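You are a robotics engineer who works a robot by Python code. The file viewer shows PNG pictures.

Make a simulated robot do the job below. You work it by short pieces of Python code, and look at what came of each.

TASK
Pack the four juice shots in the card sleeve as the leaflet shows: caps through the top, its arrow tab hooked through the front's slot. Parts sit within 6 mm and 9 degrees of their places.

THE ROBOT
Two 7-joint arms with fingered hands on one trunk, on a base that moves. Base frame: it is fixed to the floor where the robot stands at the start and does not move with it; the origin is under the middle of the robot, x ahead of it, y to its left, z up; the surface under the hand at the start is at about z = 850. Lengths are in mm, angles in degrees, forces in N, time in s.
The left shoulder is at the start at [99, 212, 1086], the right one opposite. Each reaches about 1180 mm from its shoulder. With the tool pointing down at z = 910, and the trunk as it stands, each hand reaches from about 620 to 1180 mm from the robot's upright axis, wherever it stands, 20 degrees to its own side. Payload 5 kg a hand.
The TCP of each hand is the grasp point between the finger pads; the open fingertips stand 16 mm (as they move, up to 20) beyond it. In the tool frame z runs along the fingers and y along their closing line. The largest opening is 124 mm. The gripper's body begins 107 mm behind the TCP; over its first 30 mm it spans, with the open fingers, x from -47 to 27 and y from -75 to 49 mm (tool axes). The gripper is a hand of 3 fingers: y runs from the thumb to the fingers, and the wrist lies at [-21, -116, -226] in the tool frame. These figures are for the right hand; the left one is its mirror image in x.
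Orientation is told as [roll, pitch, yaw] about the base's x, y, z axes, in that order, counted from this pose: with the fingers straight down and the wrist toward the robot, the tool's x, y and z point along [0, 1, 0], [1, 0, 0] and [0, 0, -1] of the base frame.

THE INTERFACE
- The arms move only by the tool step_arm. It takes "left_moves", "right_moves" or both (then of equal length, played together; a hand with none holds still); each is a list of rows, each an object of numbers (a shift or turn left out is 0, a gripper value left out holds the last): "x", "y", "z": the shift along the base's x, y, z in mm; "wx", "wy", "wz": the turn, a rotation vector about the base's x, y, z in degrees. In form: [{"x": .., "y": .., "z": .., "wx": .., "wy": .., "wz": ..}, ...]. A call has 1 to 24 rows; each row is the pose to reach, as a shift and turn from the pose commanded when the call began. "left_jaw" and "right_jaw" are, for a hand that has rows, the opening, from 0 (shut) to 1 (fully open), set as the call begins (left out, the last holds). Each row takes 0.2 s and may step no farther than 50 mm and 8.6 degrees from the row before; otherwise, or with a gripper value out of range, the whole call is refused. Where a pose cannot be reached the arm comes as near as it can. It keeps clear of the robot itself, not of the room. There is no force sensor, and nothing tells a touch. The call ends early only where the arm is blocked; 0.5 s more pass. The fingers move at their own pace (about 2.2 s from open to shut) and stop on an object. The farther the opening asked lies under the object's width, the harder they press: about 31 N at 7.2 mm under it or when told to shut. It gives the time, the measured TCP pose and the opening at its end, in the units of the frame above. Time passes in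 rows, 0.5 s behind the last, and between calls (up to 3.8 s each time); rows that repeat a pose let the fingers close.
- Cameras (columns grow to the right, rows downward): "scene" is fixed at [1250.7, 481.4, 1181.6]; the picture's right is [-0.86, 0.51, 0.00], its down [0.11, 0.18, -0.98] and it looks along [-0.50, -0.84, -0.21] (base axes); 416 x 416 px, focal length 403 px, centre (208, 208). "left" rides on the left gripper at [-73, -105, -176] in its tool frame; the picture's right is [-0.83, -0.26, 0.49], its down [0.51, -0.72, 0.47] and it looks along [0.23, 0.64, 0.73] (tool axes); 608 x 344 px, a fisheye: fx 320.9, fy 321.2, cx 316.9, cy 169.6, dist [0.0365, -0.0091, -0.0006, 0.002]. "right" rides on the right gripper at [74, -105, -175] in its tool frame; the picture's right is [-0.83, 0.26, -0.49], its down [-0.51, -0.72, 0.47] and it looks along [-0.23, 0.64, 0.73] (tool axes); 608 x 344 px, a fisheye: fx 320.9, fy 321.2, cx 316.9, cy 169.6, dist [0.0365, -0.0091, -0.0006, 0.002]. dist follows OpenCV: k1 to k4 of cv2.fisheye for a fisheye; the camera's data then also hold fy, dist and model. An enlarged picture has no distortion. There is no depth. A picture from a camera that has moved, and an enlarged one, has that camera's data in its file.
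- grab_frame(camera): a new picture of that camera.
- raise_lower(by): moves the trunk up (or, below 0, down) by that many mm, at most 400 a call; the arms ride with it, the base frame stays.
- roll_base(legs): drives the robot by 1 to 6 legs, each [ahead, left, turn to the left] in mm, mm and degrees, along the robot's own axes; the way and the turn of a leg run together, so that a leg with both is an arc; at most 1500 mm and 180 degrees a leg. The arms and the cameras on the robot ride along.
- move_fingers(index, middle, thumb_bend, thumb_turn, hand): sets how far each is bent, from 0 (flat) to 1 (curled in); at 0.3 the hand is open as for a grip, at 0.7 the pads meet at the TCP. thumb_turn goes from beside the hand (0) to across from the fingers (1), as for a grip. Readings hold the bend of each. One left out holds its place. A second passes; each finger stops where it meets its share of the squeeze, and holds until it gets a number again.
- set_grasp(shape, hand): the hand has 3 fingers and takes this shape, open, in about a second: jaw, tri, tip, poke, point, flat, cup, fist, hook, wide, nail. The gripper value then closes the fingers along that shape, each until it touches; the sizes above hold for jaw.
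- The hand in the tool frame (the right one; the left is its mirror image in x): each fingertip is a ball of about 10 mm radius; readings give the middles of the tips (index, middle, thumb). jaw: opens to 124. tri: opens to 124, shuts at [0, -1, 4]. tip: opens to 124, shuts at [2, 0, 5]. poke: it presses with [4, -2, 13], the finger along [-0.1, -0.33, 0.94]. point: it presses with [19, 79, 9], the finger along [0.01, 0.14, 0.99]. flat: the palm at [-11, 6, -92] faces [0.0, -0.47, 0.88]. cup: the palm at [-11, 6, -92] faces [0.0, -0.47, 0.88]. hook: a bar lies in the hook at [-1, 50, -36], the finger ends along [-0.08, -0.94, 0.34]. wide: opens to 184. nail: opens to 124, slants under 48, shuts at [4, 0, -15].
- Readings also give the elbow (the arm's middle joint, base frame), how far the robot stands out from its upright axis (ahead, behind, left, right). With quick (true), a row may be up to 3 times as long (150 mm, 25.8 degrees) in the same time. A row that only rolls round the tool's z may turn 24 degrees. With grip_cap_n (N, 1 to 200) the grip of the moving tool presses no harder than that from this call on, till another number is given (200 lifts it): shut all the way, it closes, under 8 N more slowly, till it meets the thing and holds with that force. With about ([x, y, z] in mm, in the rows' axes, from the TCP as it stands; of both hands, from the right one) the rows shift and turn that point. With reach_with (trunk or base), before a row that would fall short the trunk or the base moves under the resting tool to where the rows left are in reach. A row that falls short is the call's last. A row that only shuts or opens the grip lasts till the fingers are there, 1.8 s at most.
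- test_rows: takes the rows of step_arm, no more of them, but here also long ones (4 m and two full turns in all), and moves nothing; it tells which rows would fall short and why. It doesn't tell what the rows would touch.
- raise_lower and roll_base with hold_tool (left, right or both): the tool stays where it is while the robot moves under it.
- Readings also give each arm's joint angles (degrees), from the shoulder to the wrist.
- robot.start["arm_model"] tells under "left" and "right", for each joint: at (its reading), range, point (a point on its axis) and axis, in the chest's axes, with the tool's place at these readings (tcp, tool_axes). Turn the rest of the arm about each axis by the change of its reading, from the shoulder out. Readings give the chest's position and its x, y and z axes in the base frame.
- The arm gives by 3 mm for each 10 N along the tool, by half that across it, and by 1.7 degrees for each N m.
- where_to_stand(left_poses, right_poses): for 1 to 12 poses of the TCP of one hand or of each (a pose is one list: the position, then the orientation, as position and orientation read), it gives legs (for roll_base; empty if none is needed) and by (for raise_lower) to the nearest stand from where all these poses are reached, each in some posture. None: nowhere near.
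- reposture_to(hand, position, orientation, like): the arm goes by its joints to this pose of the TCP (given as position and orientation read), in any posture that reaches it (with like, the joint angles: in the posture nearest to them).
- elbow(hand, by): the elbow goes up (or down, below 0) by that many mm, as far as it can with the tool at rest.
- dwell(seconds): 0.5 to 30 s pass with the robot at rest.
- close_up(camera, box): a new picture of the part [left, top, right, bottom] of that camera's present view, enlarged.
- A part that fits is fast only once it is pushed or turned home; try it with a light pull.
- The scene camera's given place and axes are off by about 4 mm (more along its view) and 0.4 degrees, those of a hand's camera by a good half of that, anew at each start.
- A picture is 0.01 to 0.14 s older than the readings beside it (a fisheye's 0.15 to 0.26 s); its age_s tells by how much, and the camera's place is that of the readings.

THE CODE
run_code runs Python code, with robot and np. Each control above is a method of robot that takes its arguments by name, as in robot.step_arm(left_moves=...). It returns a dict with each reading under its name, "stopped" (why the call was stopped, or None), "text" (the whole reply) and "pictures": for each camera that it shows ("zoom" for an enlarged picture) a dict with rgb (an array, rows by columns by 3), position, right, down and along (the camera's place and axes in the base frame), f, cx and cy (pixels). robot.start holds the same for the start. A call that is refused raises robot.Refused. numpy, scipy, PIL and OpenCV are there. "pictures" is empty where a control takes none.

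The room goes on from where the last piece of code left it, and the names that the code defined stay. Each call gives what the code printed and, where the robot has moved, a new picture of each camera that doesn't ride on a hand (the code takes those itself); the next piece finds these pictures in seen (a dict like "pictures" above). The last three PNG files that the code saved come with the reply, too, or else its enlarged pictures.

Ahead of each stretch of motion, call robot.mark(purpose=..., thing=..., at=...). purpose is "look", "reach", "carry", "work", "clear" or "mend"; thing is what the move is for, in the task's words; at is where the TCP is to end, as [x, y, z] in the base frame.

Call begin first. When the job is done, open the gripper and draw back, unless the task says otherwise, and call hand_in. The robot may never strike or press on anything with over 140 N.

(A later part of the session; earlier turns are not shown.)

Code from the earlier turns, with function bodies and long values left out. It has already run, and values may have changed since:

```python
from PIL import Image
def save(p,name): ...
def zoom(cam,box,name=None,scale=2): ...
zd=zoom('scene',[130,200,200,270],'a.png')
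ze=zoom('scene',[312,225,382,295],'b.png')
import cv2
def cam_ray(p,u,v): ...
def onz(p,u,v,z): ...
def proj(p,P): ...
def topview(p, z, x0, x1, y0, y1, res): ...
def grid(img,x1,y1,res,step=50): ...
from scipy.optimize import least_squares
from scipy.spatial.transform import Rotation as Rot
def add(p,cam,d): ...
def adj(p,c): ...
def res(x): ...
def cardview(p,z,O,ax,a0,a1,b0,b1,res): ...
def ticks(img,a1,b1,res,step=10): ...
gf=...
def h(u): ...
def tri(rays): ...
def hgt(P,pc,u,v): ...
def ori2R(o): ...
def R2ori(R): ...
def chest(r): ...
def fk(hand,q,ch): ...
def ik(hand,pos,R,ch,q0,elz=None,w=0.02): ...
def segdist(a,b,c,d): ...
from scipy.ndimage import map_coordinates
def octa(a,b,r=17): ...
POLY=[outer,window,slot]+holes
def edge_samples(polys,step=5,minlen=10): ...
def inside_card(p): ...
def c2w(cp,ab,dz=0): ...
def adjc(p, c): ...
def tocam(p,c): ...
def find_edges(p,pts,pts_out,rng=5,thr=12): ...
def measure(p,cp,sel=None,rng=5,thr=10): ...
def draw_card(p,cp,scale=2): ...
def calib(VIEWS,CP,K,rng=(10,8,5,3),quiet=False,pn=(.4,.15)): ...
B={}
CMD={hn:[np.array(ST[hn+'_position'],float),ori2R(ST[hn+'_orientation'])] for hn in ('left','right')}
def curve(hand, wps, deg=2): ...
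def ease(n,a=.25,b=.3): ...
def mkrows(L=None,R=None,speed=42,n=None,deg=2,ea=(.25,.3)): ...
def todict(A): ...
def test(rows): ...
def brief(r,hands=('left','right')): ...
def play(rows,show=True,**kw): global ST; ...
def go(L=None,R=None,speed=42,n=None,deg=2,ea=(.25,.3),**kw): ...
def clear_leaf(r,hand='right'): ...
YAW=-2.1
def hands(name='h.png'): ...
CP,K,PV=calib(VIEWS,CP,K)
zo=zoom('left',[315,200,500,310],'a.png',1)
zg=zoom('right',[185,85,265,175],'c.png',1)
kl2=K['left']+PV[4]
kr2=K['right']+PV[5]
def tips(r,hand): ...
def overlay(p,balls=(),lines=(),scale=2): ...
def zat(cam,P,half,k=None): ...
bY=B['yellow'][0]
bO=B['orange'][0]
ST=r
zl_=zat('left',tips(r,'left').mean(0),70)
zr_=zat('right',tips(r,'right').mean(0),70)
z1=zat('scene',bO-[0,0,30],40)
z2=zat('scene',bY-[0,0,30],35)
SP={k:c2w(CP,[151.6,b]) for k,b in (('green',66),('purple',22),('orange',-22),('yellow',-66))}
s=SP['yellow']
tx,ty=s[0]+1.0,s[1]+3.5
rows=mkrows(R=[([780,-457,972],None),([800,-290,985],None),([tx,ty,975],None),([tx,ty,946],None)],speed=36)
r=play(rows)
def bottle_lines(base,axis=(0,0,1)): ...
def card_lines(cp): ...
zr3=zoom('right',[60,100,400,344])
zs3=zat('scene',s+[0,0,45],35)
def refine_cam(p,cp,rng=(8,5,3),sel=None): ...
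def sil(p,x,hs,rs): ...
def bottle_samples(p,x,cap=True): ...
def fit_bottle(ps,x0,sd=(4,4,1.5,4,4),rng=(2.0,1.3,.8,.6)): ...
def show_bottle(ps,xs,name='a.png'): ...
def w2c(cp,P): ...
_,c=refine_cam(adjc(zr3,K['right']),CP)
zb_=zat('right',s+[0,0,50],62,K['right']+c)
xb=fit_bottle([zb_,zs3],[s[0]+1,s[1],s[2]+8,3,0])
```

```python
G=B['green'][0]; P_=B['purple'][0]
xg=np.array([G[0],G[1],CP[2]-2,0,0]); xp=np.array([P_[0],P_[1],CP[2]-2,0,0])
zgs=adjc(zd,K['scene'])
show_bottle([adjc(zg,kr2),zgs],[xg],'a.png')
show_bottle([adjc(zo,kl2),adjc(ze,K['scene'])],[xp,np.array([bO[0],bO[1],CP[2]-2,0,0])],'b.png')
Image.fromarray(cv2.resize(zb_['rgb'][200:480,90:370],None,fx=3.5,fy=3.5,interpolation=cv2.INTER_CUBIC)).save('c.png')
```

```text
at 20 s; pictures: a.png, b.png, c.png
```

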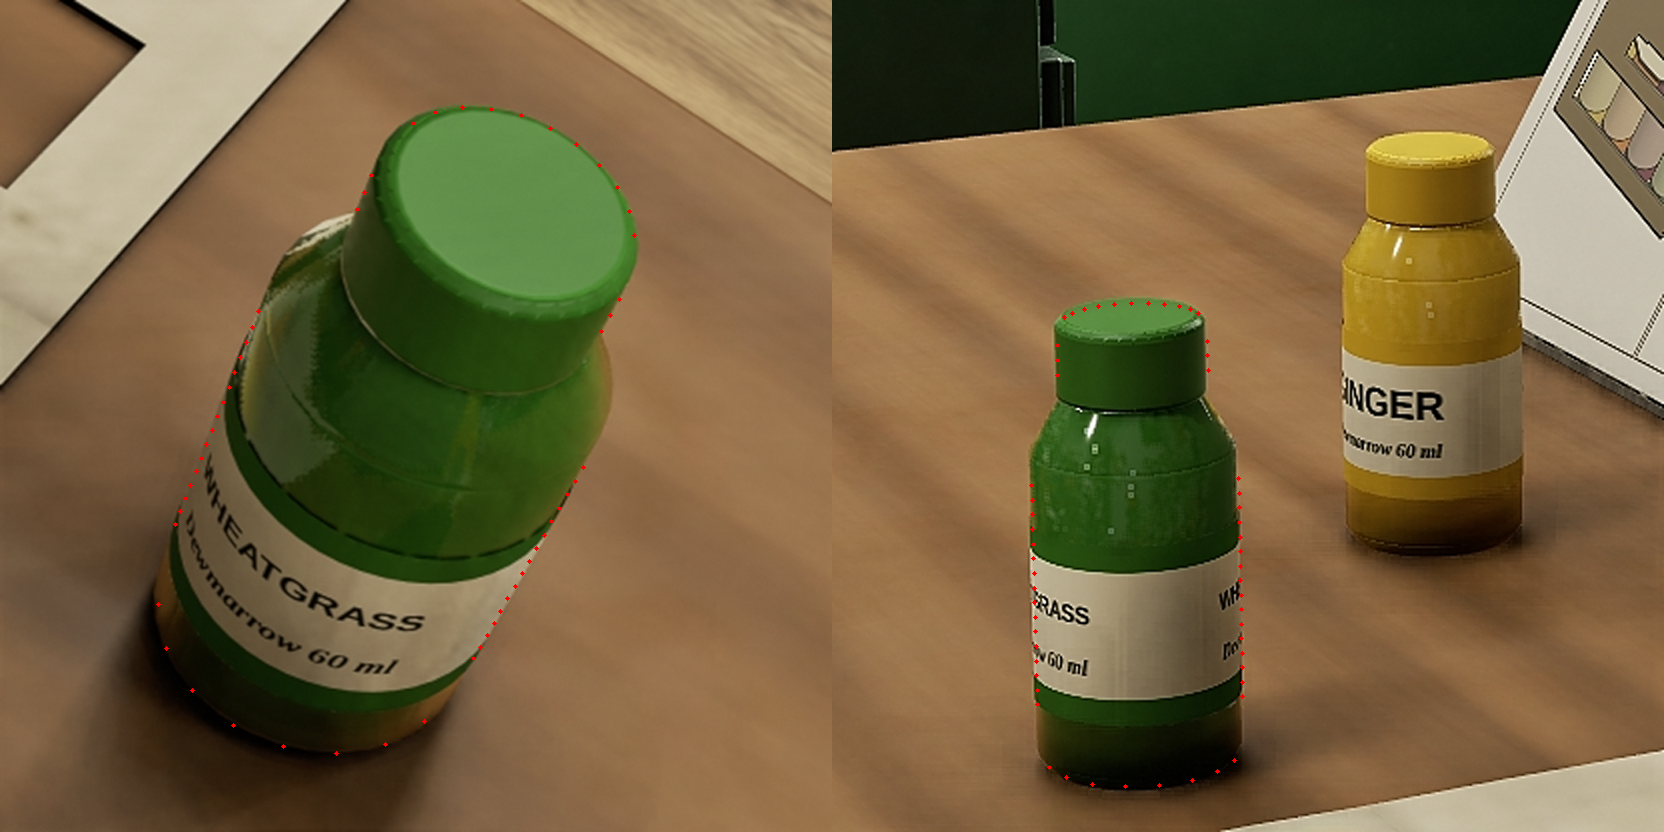

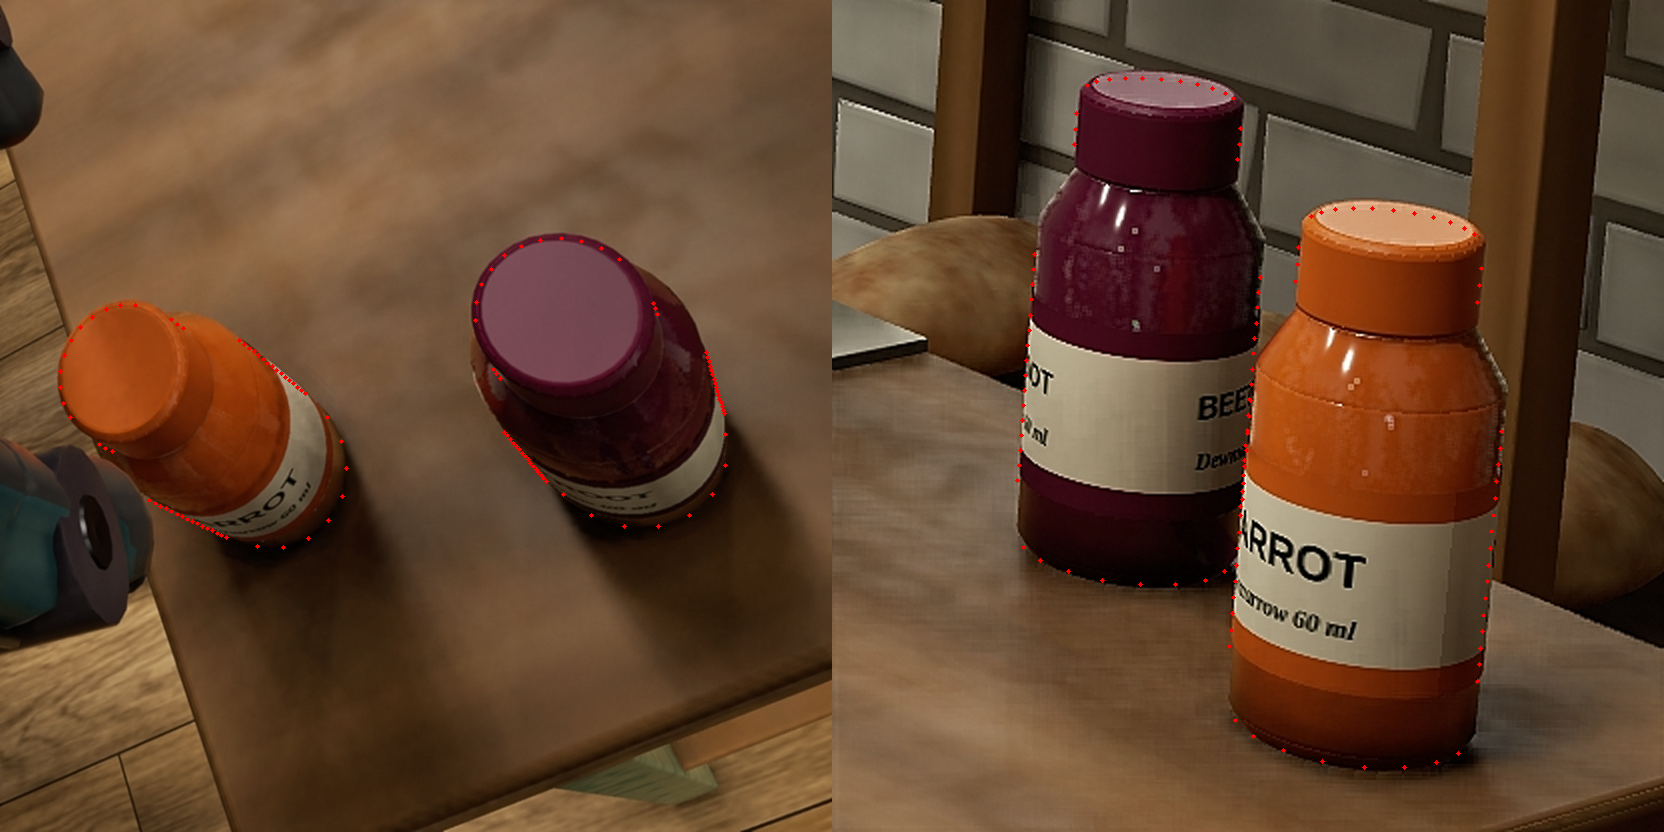

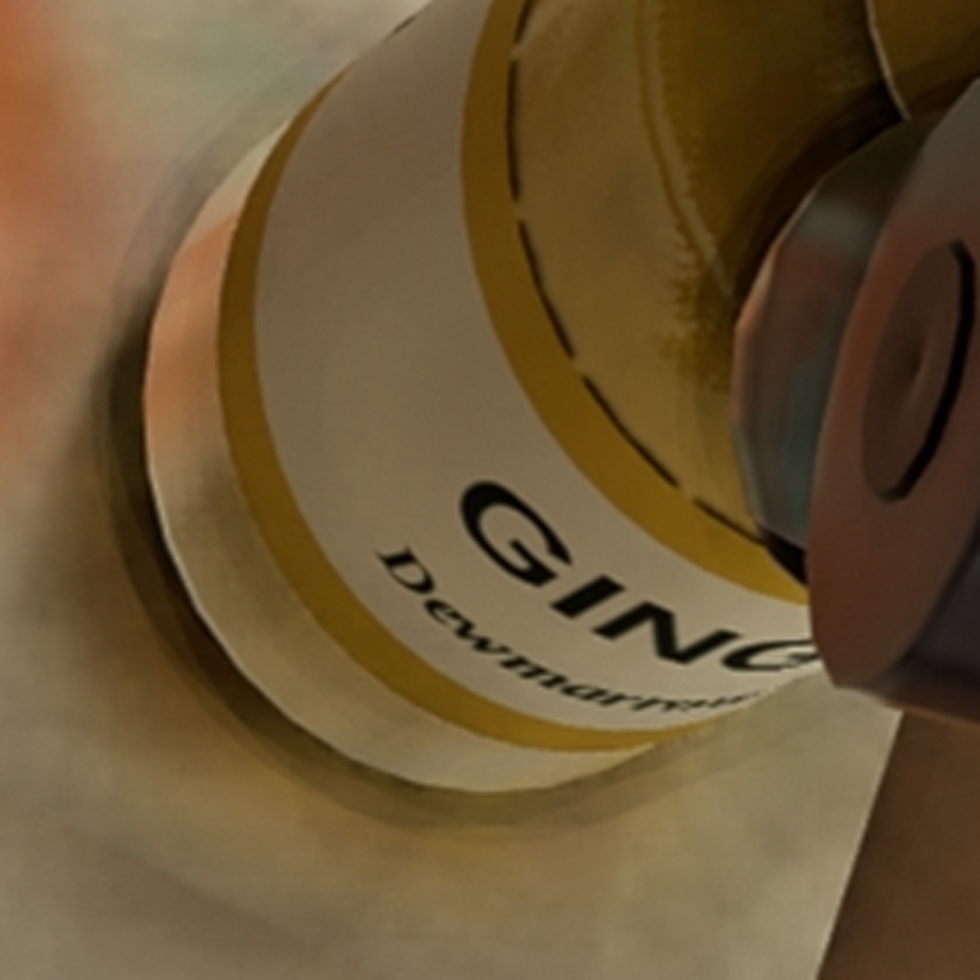

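```python
def bottle_samples(p,x,cap=True):
    hs=list(np.arange(12,60,3.))+([80,83,86] if cap else []); rs=[20.1]*16+([14.5]*3 if cap else [])
    S,axv=sil(p,x,hs,rs); P=[s[0] for s in S]; T=[s[0]+s[2] for s in S]
    d=p['position']-x[:3]; d-=axv*(d@axv); d/=np.linalg.norm(d); e=np.cross(axv,d)
    if cap:
      for a_ in np.radians(np.arange(110,251,14)):
        n=np.cos(a_)*d+np.sin(a_)*e; c=x[:3]+axv*90.3+13.7*n; P.append(c); T.append(c+np.cross(axv,n))
    for a_ in np.radians(np.arange(-70,71,20)):
        n=np.cos(a_)*d+np.sin(a_)*e; c=x[:3]+axv*1.3+19.5*n; P.append(c); T.append(c+np.cross(axv,n))
    uv=proj(p,np.array(P)); t=proj(p,np.array(T))-uv; t/=np.linalg.norm(t,axis=1)[:,None]
    return uv,np.stack([t[:,1],-t[:,0]],1)
xb=fit_bottle([zb_,zs3],[s[0]+1,s[1]+1,s[2]+8,3,-1]); print(xb.round(2),w2c(CP,xb).round(2))
def upright_pose(hand,xb,target):
    axv=np.array([np.tan(np.radians(xb[3])),np.tan(np.radians(xb[4])),1.]); axv/=np.linalg.norm(axv)
    w=np.cross(axv,[0,0,1.]); Rc=Rot.from_rotvec(w/np.linalg.norm(w)*np.arcsin(np.linalg.norm(w))).as_matrix()
    p,Rm=CMD[hand]; return np.array(target)+Rc@(p-xb[:3]),Rc@Rm
p,Rm=upright_pose('right',xb,s+[0,0,-0.3]); print(p.round(1),R2ori(Rm).round(1))
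robot.mark(purpose='carry',thing='yellow (ginger) juice shot',at=list(p.round(0)))
r=go(R=[(p+[0,0,4],Rm),(p,Rm)],n=4,deg=1)
zs3=zat('scene',s+[0,0,45],35)
zr3=zoom('right',[60,100,400,344]); _,c=refine_cam(adjc(zr3,K['right']),CP); zb_=zat('right',s+[0,0,50],62,K['right']+c)
xb=fit_bottle([zb_,zs3],[s[0],s[1],s[2],0,0]); print(xb.round(2),w2c(CP,xb).round(2)); show_bottle([zb_,zs3],[xb])
```

```text
[ 898.3  -274.24  857.44    2.28   -1.8 ] [153.53 -63.64   9.07]
[ 891.8 -272.5  936.4] [-1.7 -2.3 -2.1]
t 21.2 stopped None
right [891.2, -272.8, 937.6] [-1.7, -2.4, -2.0] cmd [ 891.8 -272.5  936.4] [-1.7 -2.3 -2.1] gap 19.0 elbow [415.8, -514.2, 1304.5] q [107.7, 43.1, -109.0, 81.9, 55.4, -45.6, 60.4]
[ 8.9567e+02 -2.7584e+02  8.4857e+02  3.0000e-02 -3.0000e-01] [150.96 -65.34   0.21]
at 21 s; pictures: scene, a.png
```

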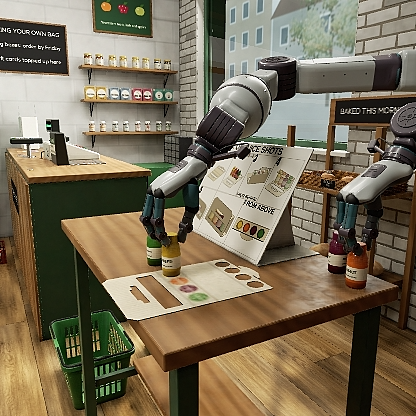

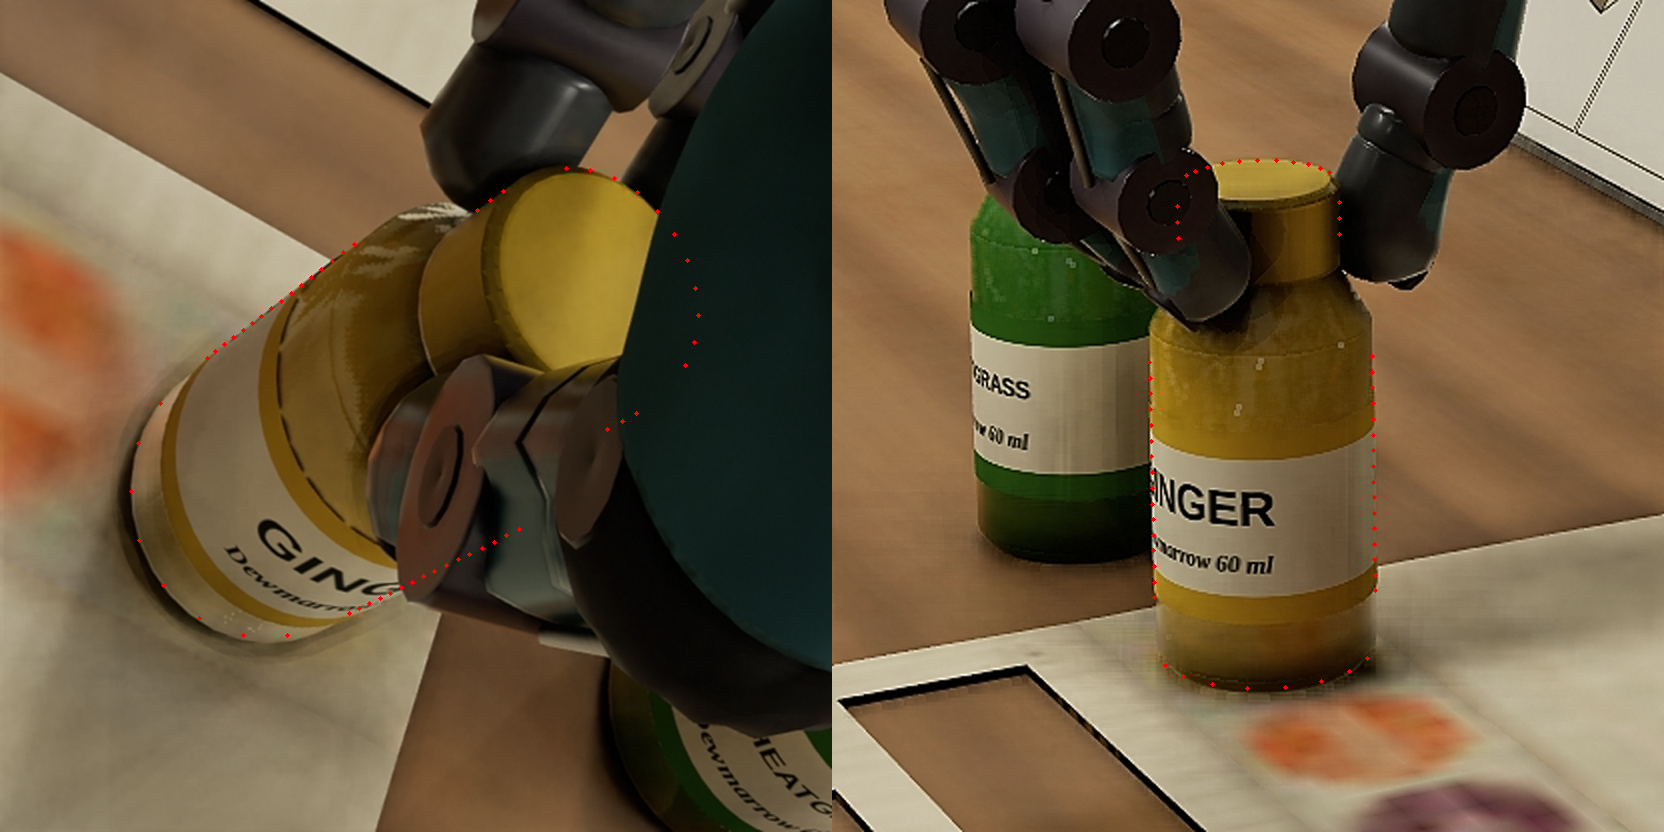

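```python
robot.mark(purpose='clear',thing='yellow (ginger) juice shot',at=[892,-273,962])
r=robot.step_arm(right_moves=[{}],right_jaw=0.42); ST=r; print(r['time_s'],r['right_finger_gap'])
G=B['green'][0]; gx,gy=G[0]-0.5,G[1]+3.5
robot.mark(purpose='reach',thing='green (wheatgrass) juice shot',at=[gx,gy,938])
p=CMD['right'][0]
r=go(R=[([p[0]+1,p[1],972],None),([gx,gy,975],[0,0,YAW]),([gx,gy,938],[0,0,YAW])],speed=30)
zs3=zat('scene',(s+G-[0,0,90])/2+[0,0,50],35)
zr3=zoom('right',[60,100,400,344]); _,c=refine_cam(adjc(zr3,K['right']),CP); zb_=zat('right',(s+G-[0,0,90])/2+[0,0,50],100,K['right']+c)
xb=fit_bottle([zb_,zs3],[s[0],s[1],s[2],0,0],sd=(4,4,.3,.2,.2)); print(xb.round(2),w2c(CP,xb).round(2)); show_bottle([zb_,zs3],[xb,xg])
print(tips(r,'right').round(1))
```

```text
22.8 52.5
t 24.5 stopped None
right [896.0, -354.1, 938.2] [-0.3, -0.2, -1.9] cmd [ 895.9 -354.4  938. ] [ 0.   0.  -2.1] gap 52.4 elbow [394.6, -540.3, 1305.3] q [108.2, 47.4, -109.0, 76.8, 66.3, -41.7, 46.9]
[ 8.9547e+02 -2.7533e+02  8.4838e+02 -3.0000e-02 -1.2000e-01] [ 1.5074e+02 -6.4830e+01  1.0000e-02]
[[ 932.3 -347.6  932.9]
 [ 929.9 -370.1  933.6]
 [ 859.  -353.1  935.3]]
at 24 s; pictures: scene, a.png
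```

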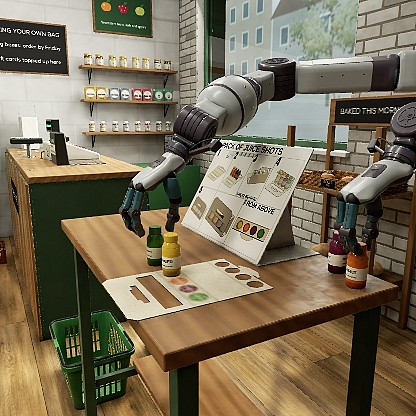

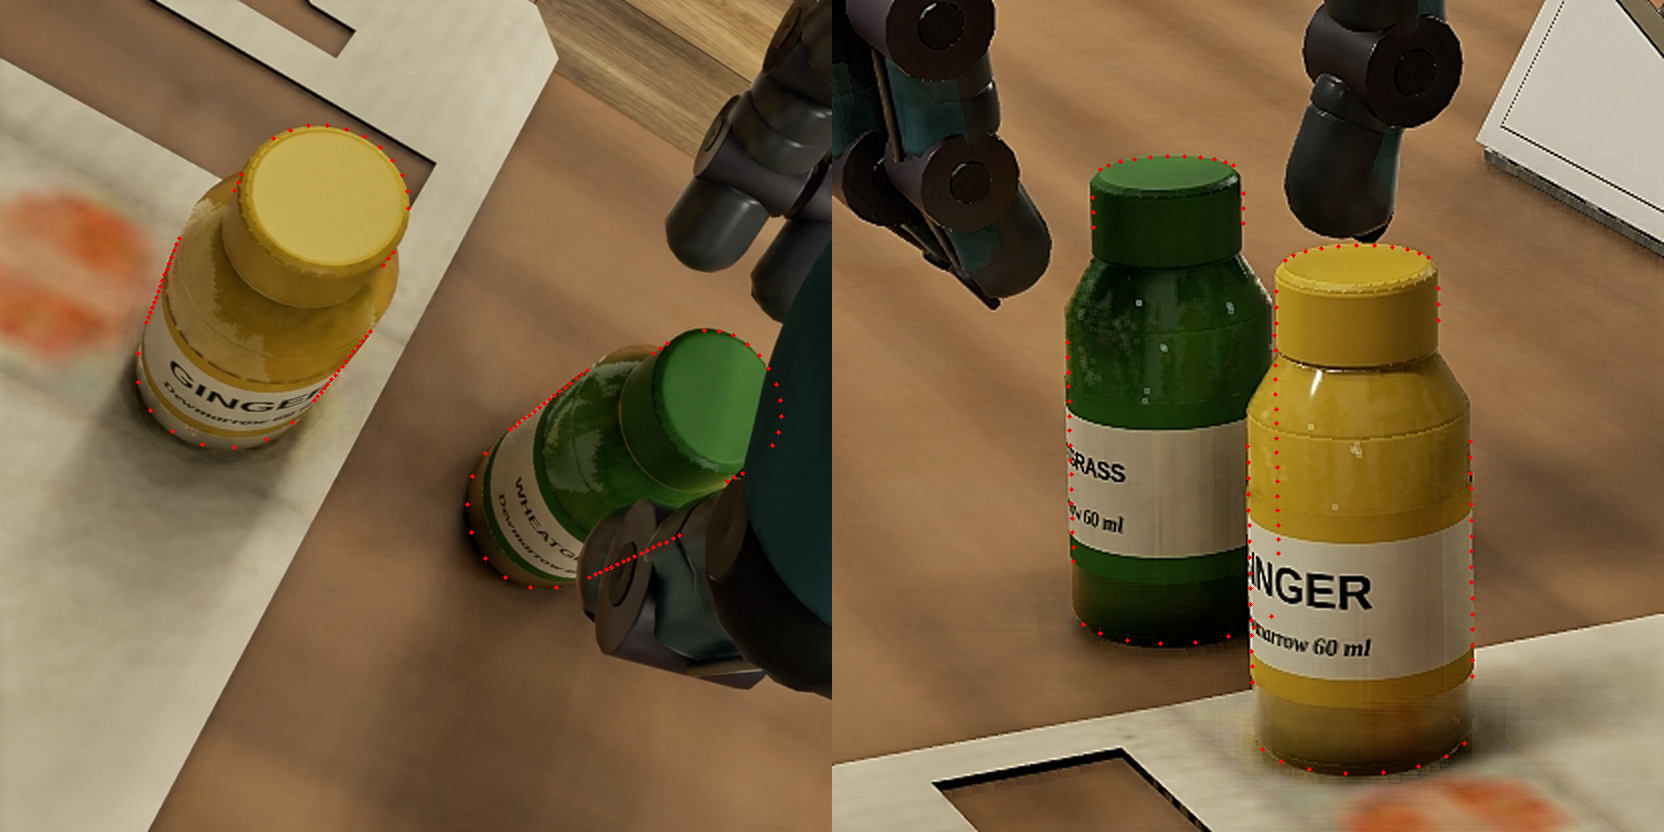

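```python
PL={'yellow':xb.copy()}
r=robot.step_arm(right_moves=[{}],right_jaw=0,grip_cap_n=12); ST=r; print(r['right_finger_gap'],r['right_fingertips'])
s=SP['green']; tx,ty=s[0]-2.0,s[1]+2.5
robot.mark(purpose='carry',thing='green (wheatgrass) juice shot',at=[tx,ty,940])
rows=mkrows(R=[([gx,gy,1010],None),([gx,gy+10,1065],None),([tx,ty-40,1060],None),([tx,ty,1000],None),([tx,ty,948],None)],speed=38)
A=rows['right'][:,:3]+CMD['right'][0]; print(A.round())
test(rows)
ok=all((abs(p[1]-3.5-PL['yellow'][1])>52) or p[2]>938+103 for p in A); print(ok)
def look_bottle(hand,s,dz=8,tilt=(0,0),others=()):
    zs3=zat('scene',s+[0,0,50],35)
    zr3=zoom(hand,[60,100,400,344] if hand=='right' else [208,100,548,344]); _,c=refine_cam(adjc(zr3,K[hand]),CP); zb_=zat(hand,s+[0,0,50],66,K[hand]+c)
    xb=np.array([s[0],s[1],s[2]+dz,*tilt])
    xb=fit_bottle([zb_,zs3],xb,rng=(4,2.5,1.3,.8,.6)); print('cam',c.round(2),'bottle',xb.round(2),w2c(CP,xb).round(2)); show_bottle([zb_,zs3],[xb]+list(others))
    return xb,[zb_,zs3]
np.set_printoptions(suppress=True)
if ok:
    r=play(rows); print(clear_leaf(r),r['right_fingertips'])
    xb,pp=look_bottle('right',s)
```

```text
22.6 [[8.4, 17.0, 5.1], [-15.2, 19.0, 5.4], [-0.3, -27.4, 4.1]]
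[[ 896. -354.  943.]
 [ 896. -354.  958.]
 [ 896. -354.  981.]
 [ 896. -352. 1015.]
 [ 896. -343. 1048.]
 [ 897. -310. 1061.]
 [ 897. -274. 1063.]
 [ 898. -239. 1061.]
 [ 899. -203. 1055.]
 [ 899. -171. 1040.]
 [ 899. -152. 1011.]
 [ 899. -145.  984.]
 [ 899. -143.  964.]
 [ 899. -142.  952.]
 [ 899. -142.  948.]]
every row is in reach
right fingertips at the last pose, as now bent (base frame): [[917.0, -135.0, 943.0], [917.0, -158.0, 943.0], [872.0, -141.0, 944.0]]
True
t 29.5 stopped None
right [900.0, -142.9, 947.5] [0.0, 0.3, -2.1] cmd [ 899.2 -142.1  948. ] [ 0.   0.  -2.1] gap 18.5 elbow [466.6, -440.2, 1309.9] q [109.0, 32.5, -108.7, 79.5, 58.6, -51.2, 65.9]
151 [[8.1, 15.8, 5.2], [-14.9, 16.7, 5.3], [0.5, -24.0, 3.2]]
cam [ 1.42 -2.05 -2.25  0.3   0.01 -0.12] bottle [ 900.51 -143.51  855.41    0.36   -2.01] [150.85  67.08   7.04]
at 30 s; pictures: scene, a.png
```

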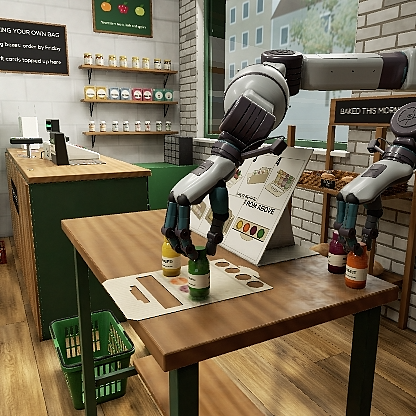

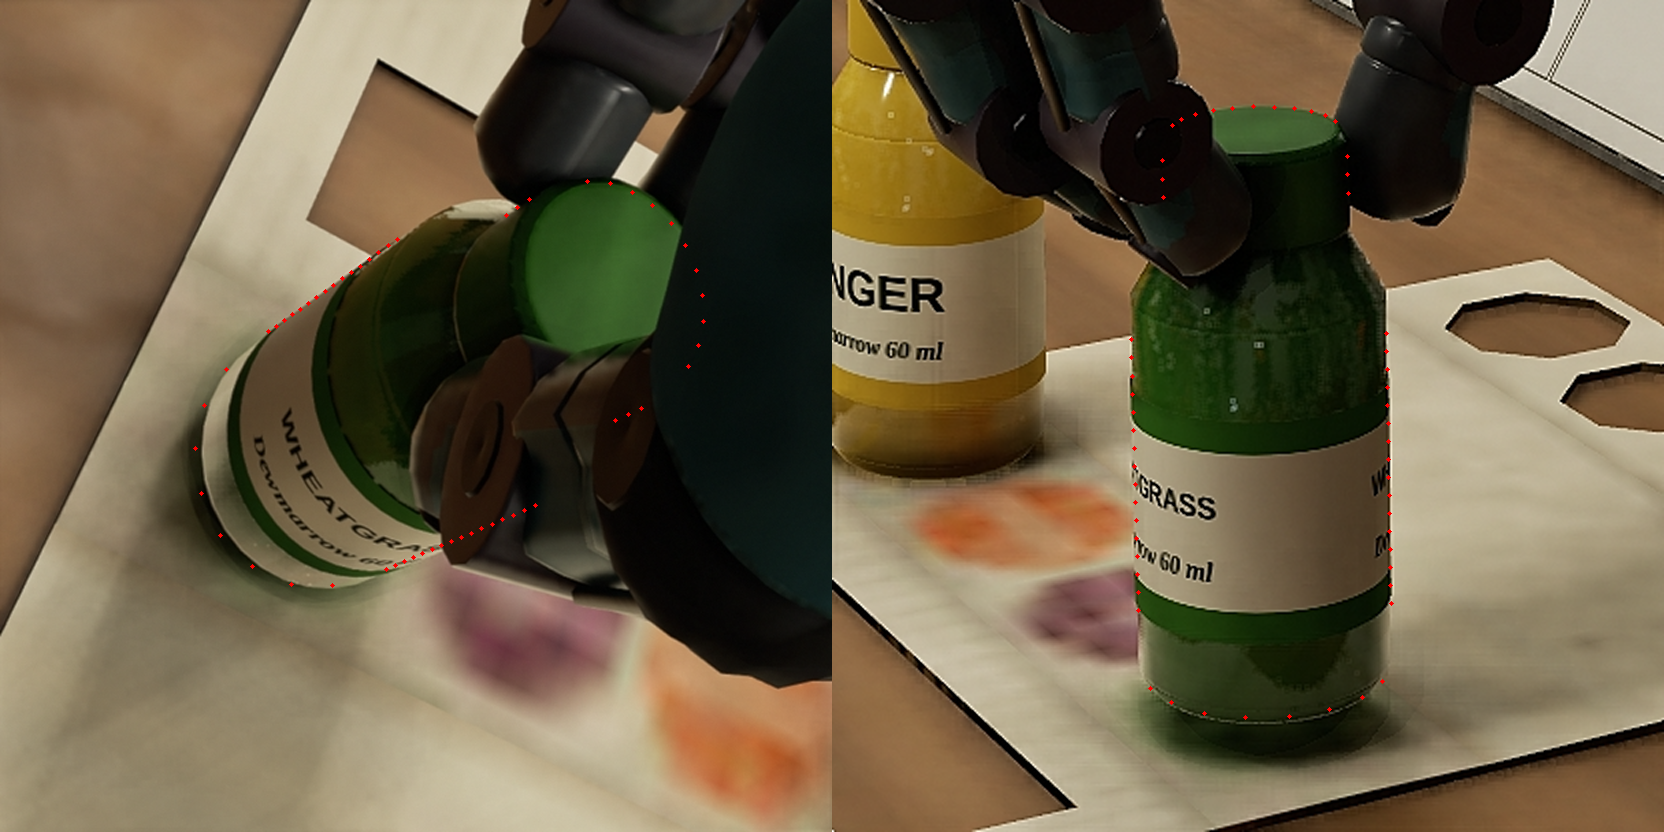

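```python
xb=np.array([900.6,-144.1,855.4,0.3,-1.5])
p,Rm=upright_pose('right',xb,s+[0,0,-0.5]); print(p.round(1),R2ori(Rm).round(1))
r=go(R=[(p+[0,0,3.5],Rm),(p,Rm)],n=3,deg=1)
xb,pp=look_bottle('right',s,dz=0)
```

```text
[ 899.4 -140.2  940.4] [-1.5 -0.4 -2.1]
t 30.5 stopped None
right [900.1, -140.4, 940.3] [-1.4, -0.4, -2.1] cmd [ 899.4 -140.2  940.4] [-1.5 -0.4 -2.1] gap 18.5 elbow [471.1, -434.5, 1305.7] q [108.6, 31.7, -109.1, 79.5, 56.6, -51.8, 67.2]
cam [ 1.16 -1.83  0.2   0.35 -0.03 -0.02] bottle [ 901.76 -142.34  848.6    -0.52   -0.64] [152.05  68.29   0.23]
at 31 s; pictures: scene, a.png
```

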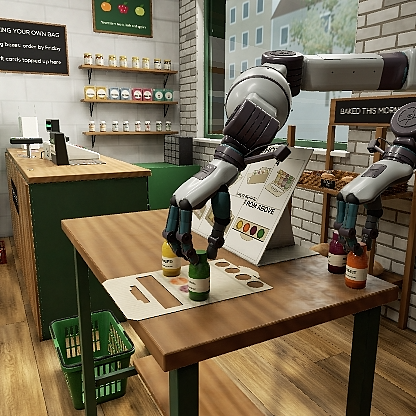

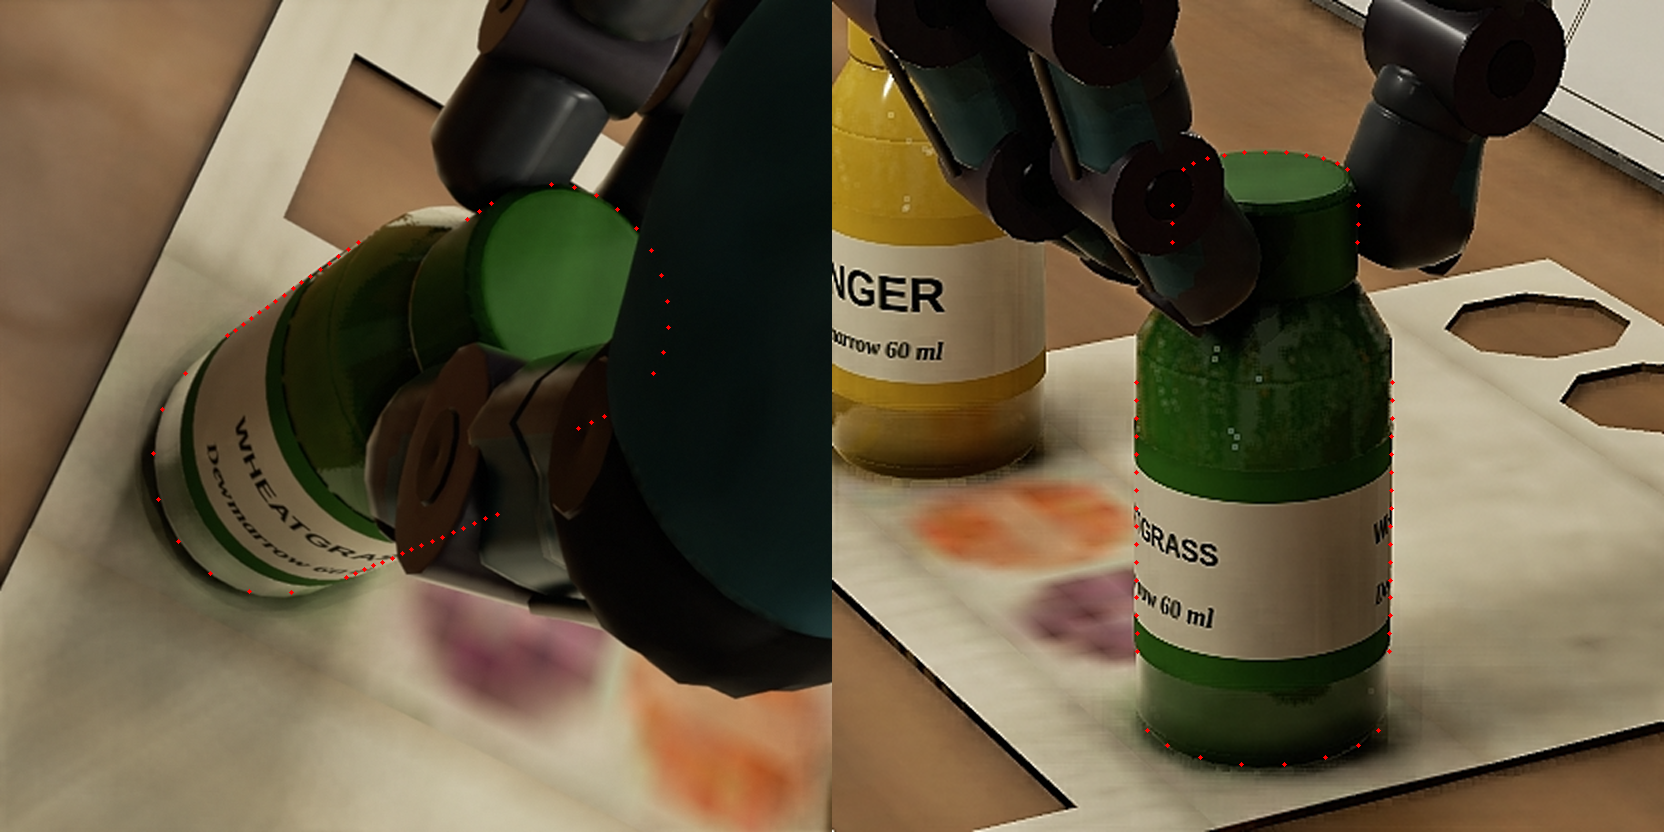

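```python
zw=zoom('right',[200,110,420,344]); pw,c=refine_cam(adjc(zw,K['right']),CP); print(c.round(2))
zw2=zoom('right',[0,100,300,344]); pw2,c2=refine_cam(adjc(zw2,K['right']),CP); print(c2.round(2))
def joint_cam(ps,cp,k,rng=(8,5,3),sel=None):
    c=np.zeros(6)
    for rr in rng:
        M=[measure(adjc(p,k+c),cp,rng=rr,sel=sel,thr=8) for p in ps]
        def f(c):
            e=np.concatenate([((proj(adjc(p,k+c),c2w(cp,m[:,:2]))-m[:,2:4])*m[:,4:6]).sum(1) for p,m in zip(ps,M) if len(m)])
            return np.r_[np.sign(e)*np.sqrt(np.log1p(e*e)),c/np.array([1.5]*3+[.25]*3)]
        c=least_squares(f,c).x
    return k+c,[len(m) for m in M]
kk,nn=joint_cam([zw,zw2],CP,K['right']); print((kk-K['right']).round(2),nn)
Image.fromarray(np.hstack([overlay(adjc(zw,kk),lines=card_lines(CP)+bottle_lines(s),scale=1),overlay(adjc(zw2,kk),lines=card_lines(CP),scale=1)])).save('b.png')
for k_ in (kk,K['right']):
    zb_=zat('right',s+[0,0,50],66,k_)
    x_=fit_bottle([zb_,pp[1]],[s[0],s[1],s[2],0,0],rng=(2.5,1.3,.8,.6)); print(x_.round(2),w2c(CP,x_).round(2))
x_=fit_bottle([pp[1]],[s[0],s[1],s[2],0,0],sd=(4,4,.1,.3,.3),rng=(2.5,1.3,.8,.6)); print(x_.round(2),w2c(CP,x_).round(2))
```

```text
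[-0.54 -0.2  -1.77 -0.1  -0.08 -0.2 ]
[ 0.63 -1.76  0.27  0.36  0.07 -0.06]
[ 1.49 -2.11  0.3   0.33 -0.09 -0.01] [65, 91]
[ 901.8  -142.28  848.69   -0.46   -0.65] [152.1   68.36   0.33]
[ 900.5  -144.31  847.86   -0.33   -0.58] [150.86  66.28  -0.51]
[ 901.07 -143.25  848.4    -0.     -0.07] [151.4   67.37   0.03]
at 31 s; pictures: b.png
```

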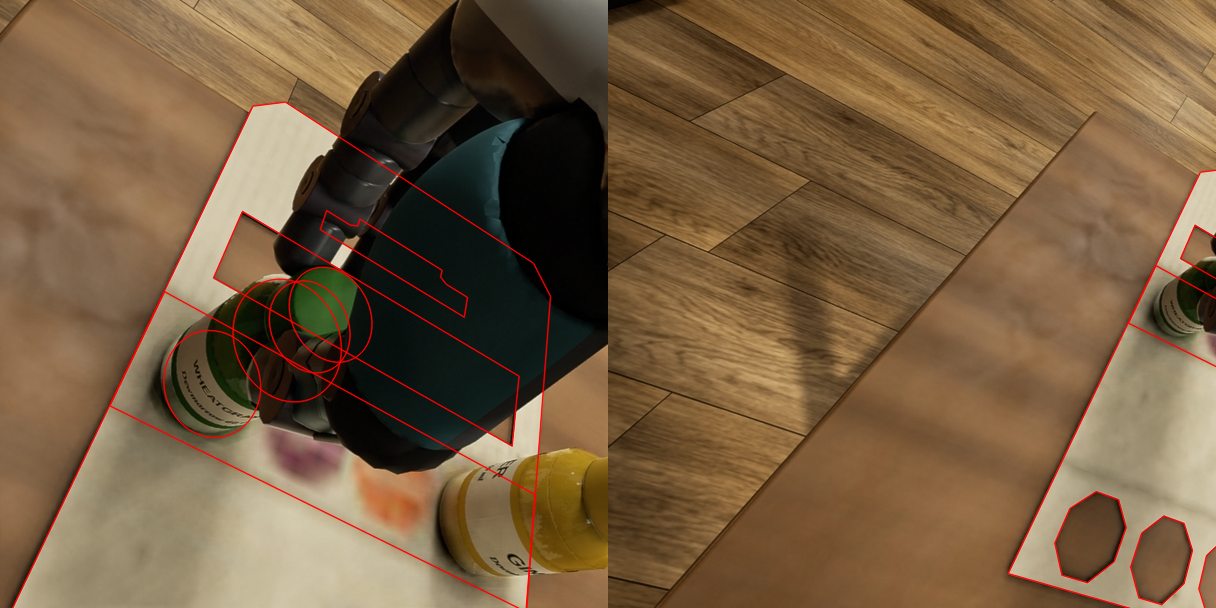

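```python
p=CMD['right'][0].copy()
robot.mark(purpose='carry',thing='green (wheatgrass) juice shot',at=list((p+[0,-1.6,0]).round(0)))
r=play({'right':np.array([[0,-.3,2,0,0,0],[-.2,-1.6,2,0,0,0],[-.2,-1.6,0,0,0,0]],float)})
robot.mark(purpose='clear',thing='green (wheatgrass) juice shot',at=[900,-440,1030])
r=robot.step_arm(right_moves=[{}],right_jaw=0.42); ST=r
s=SP['orange']; tx,ty=s[0]+1.0,s[1]-2.5
pl=CMD['left'][0]
rows=mkrows(R=[([p[0],p[1]-2,1000],None),([900,-300,1030],[0,0,YAW]),([905,-470,1040],[0,0,YAW])],L=[([pl[0],pl[1],985],None),([700,-30,1040],None),([790,-70,1062],None)],speed=40)
test(rows); print((rows['right'][:,:3]+p).round(), (rows['left'][:,:3]+pl).round())
```

```text
t 31.6 stopped None
right [899.3, -141.9, 941.0] [-1.4, -0.4, -2.1] cmd [ 899.2 -141.8  940.4] [-1.5 -0.4 -2.1] gap 18.8 elbow [471.0, -437.1, 1305.5] q [108.5, 31.9, -109.0, 79.6, 56.5, -51.8, 67.0]
every row is in reach
left fingertips at the last pose, as now bent (base frame): [[805.0, -78.0, 1058.0], [805.0, -55.0, 1058.0], [765.0, -68.0, 1059.0]]
right fingertips at the last pose, as now bent (base frame): [[941.0, -463.0, 1035.0], [939.0, -486.0, 1035.0], [868.0, -469.0, 1036.0]]
[[ 899. -140.  947.]
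 [ 899. -144.  964.]
 [ 900. -161.  989.]
 [ 900. -194. 1008.]
 [ 900. -232. 1017.]
 [ 900. -271. 1023.]
 [ 901. -310. 1028.]
 [ 902. -349. 1031.]
 [ 903. -388. 1035.]
 [ 904. -423. 1037.]
 [ 905. -448. 1039.]
 [ 905. -463. 1040.]
 [ 905. -468. 1040.]] [[ 596.  -37.  941.]
 [ 597.  -37.  953.]
 [ 604.  -36.  973.]
 [ 620.  -35.  994.]
 [ 642.  -34. 1009.]
 [ 666.  -33. 1021.]
 [ 691.  -37. 1032.]
 [ 715.  -42. 1041.]
 [ 740.  -50. 1048.]
 [ 762.  -58. 1055.]
 [ 777.  -65. 1059.]
 [ 787.  -69. 1061.]
 [ 790.  -70. 1062.]]
at 33 s; pictures: scene
```

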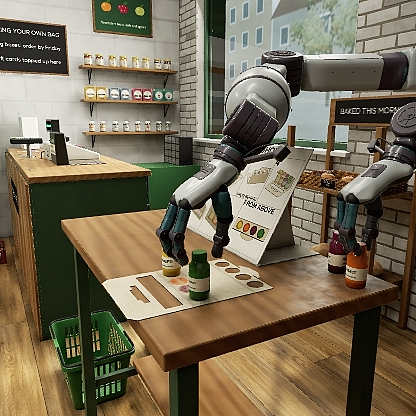

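```python
def pad(rows):
    N=max(len(a) for a in rows.values())
    return {k:np.vstack([a]+[a[-1:]]*(N-len(a))) for k,a in rows.items()}
rR=mkrows(R=[([p[0],p[1]-2,1000],None),([905,-300,1025],[0,0,YAW]),([925,-515,1020],[0,0,YAW])],speed=46)
rL=mkrows(L=[([pl[0],pl[1],990],None),([720,-60,1055],None),([tx-10,ty+5,1065],None),([tx,ty,1036],None)],speed=36,ea=(.4,.3))
rows=pad({**rR,**rL}); print(len(rR['right']),len(rL['left']))
A=rows['left'][:,:3]+pl; Bq=rows['right'][:,:3]+p
print(np.c_[A,Bq,np.linalg.norm((A+[-105,-73,176])-(Bq+[-105,74,175]),axis=1)].round())
robot.mark(purpose='carry',thing='orange (carrot) juice shot',at=[tx,ty,940])
r=play(rows); print(r['left_fingertips'],clear_leaf(r))
zs3=zat('scene',s+[0,0,146],35)
zr3=zoom('left',[208,100,548,344]); kk,nn=joint_cam([zr3],CP,K['left']); zb_=zat('left',s+[0,0,146],66,kk)
xb=fit_bottle([zb_,zs3],[s[0],s[1],s[2]+96,0,0],rng=(4,2.5,1.3,.8,.6)); print((kk-K['left']).round(2),xb.round(2),w2c(CP,xb).round(2)); show_bottle([zb_,zs3],[xb])
z4=zat('scene',c2w(CP,[151,0],45),48); z5=adjc(zoom('left',[300,130,560,344]),kk)
for nm in ('green','yellow'):
    PL[nm]=fit_bottle([z4,z5],[*SP[nm],0,0],sd=(4,4,.1,.1,.1),rng=(2.5,1.3,.8,.6)); print(nm,w2c(CP,PL[nm]).round(2))
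show_bottle([z4,z5],list(PL.values()),'b.png')
```

```text
13 19
[[ 595.  -37.  940.  899. -141.  948.  307.]
 [ 596.  -37.  947.  900. -145.  967.  307.]
 [ 598.  -37.  958.  900. -166.  993.  305.]
 [ 604.  -38.  973.  902. -206. 1010.  301.]
 [ 615.  -40.  990.  904. -249. 1016.  296.]
 [ 633.  -44. 1007.  907. -293. 1019.  292.]
 [ 658.  -48. 1023.  910. -336. 1021.  288.]
 [ 688.  -58. 1036.  913. -380. 1021.  285.]
 [ 718.  -74. 1046.  917. -423. 1021.  285.]
 [ 746.  -93. 1053.  921. -463. 1021.  284.]
 [ 773. -115. 1057.  923. -491. 1020.  276.]
 [ 799. -139. 1060.  925. -507. 1020.  258.]
 [ 823. -164. 1061.  925. -513. 1020.  230.]
 [ 847. -188. 1060.  925. -513. 1020.  199.]
 [ 867. -207. 1057.  925. -513. 1020.  174.]
 [ 882. -221. 1052.  925. -513. 1020.  155.]
 [ 892. -230. 1046.  925. -513. 1020.  143.]
 [ 897. -234. 1039.  925. -513. 1020.  137.]
 [ 899. -235. 1036.  925. -513. 1020.  135.]]
t 37.5 stopped None
right [924.3, -513.4, 1020.0] [0.2, -0.1, -1.8] cmd [ 925. -515. 1020.] [ 0.   0.  -2.1] gap 51.2 elbow [370.2, -563.7, 1321.1] q [110.5, 51.3, -104.1, 61.0, 88.0, -43.3, 15.4]
left [899.5, -234.3, 1036.4] [0.0, 0.1, -1.9] cmd [ 898.9 -235.1 1036. ] [ 0.   0.  -2.1] gap 15.8 elbow [519.8, 144.7, 1257.2] q [100.5, -3.7, -82.5, 54.5, 47.2, -71.5, 60.3]
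[[-8.2, 15.5, 5.4], [15.0, 14.9, 4.7], [0.4, -24.7, 3.8]] 178
[-0.57  1.33 -0.37  0.22  0.06 -0.02] [ 899.99 -230.05  945.54   -0.61   -2.11] [153.57 -19.41  97.18]
green [149.86  64.55  -0.08]
yellow [150.59 -64.94   0.03]
at 37 s; pictures: scene, a.png, b.png
```

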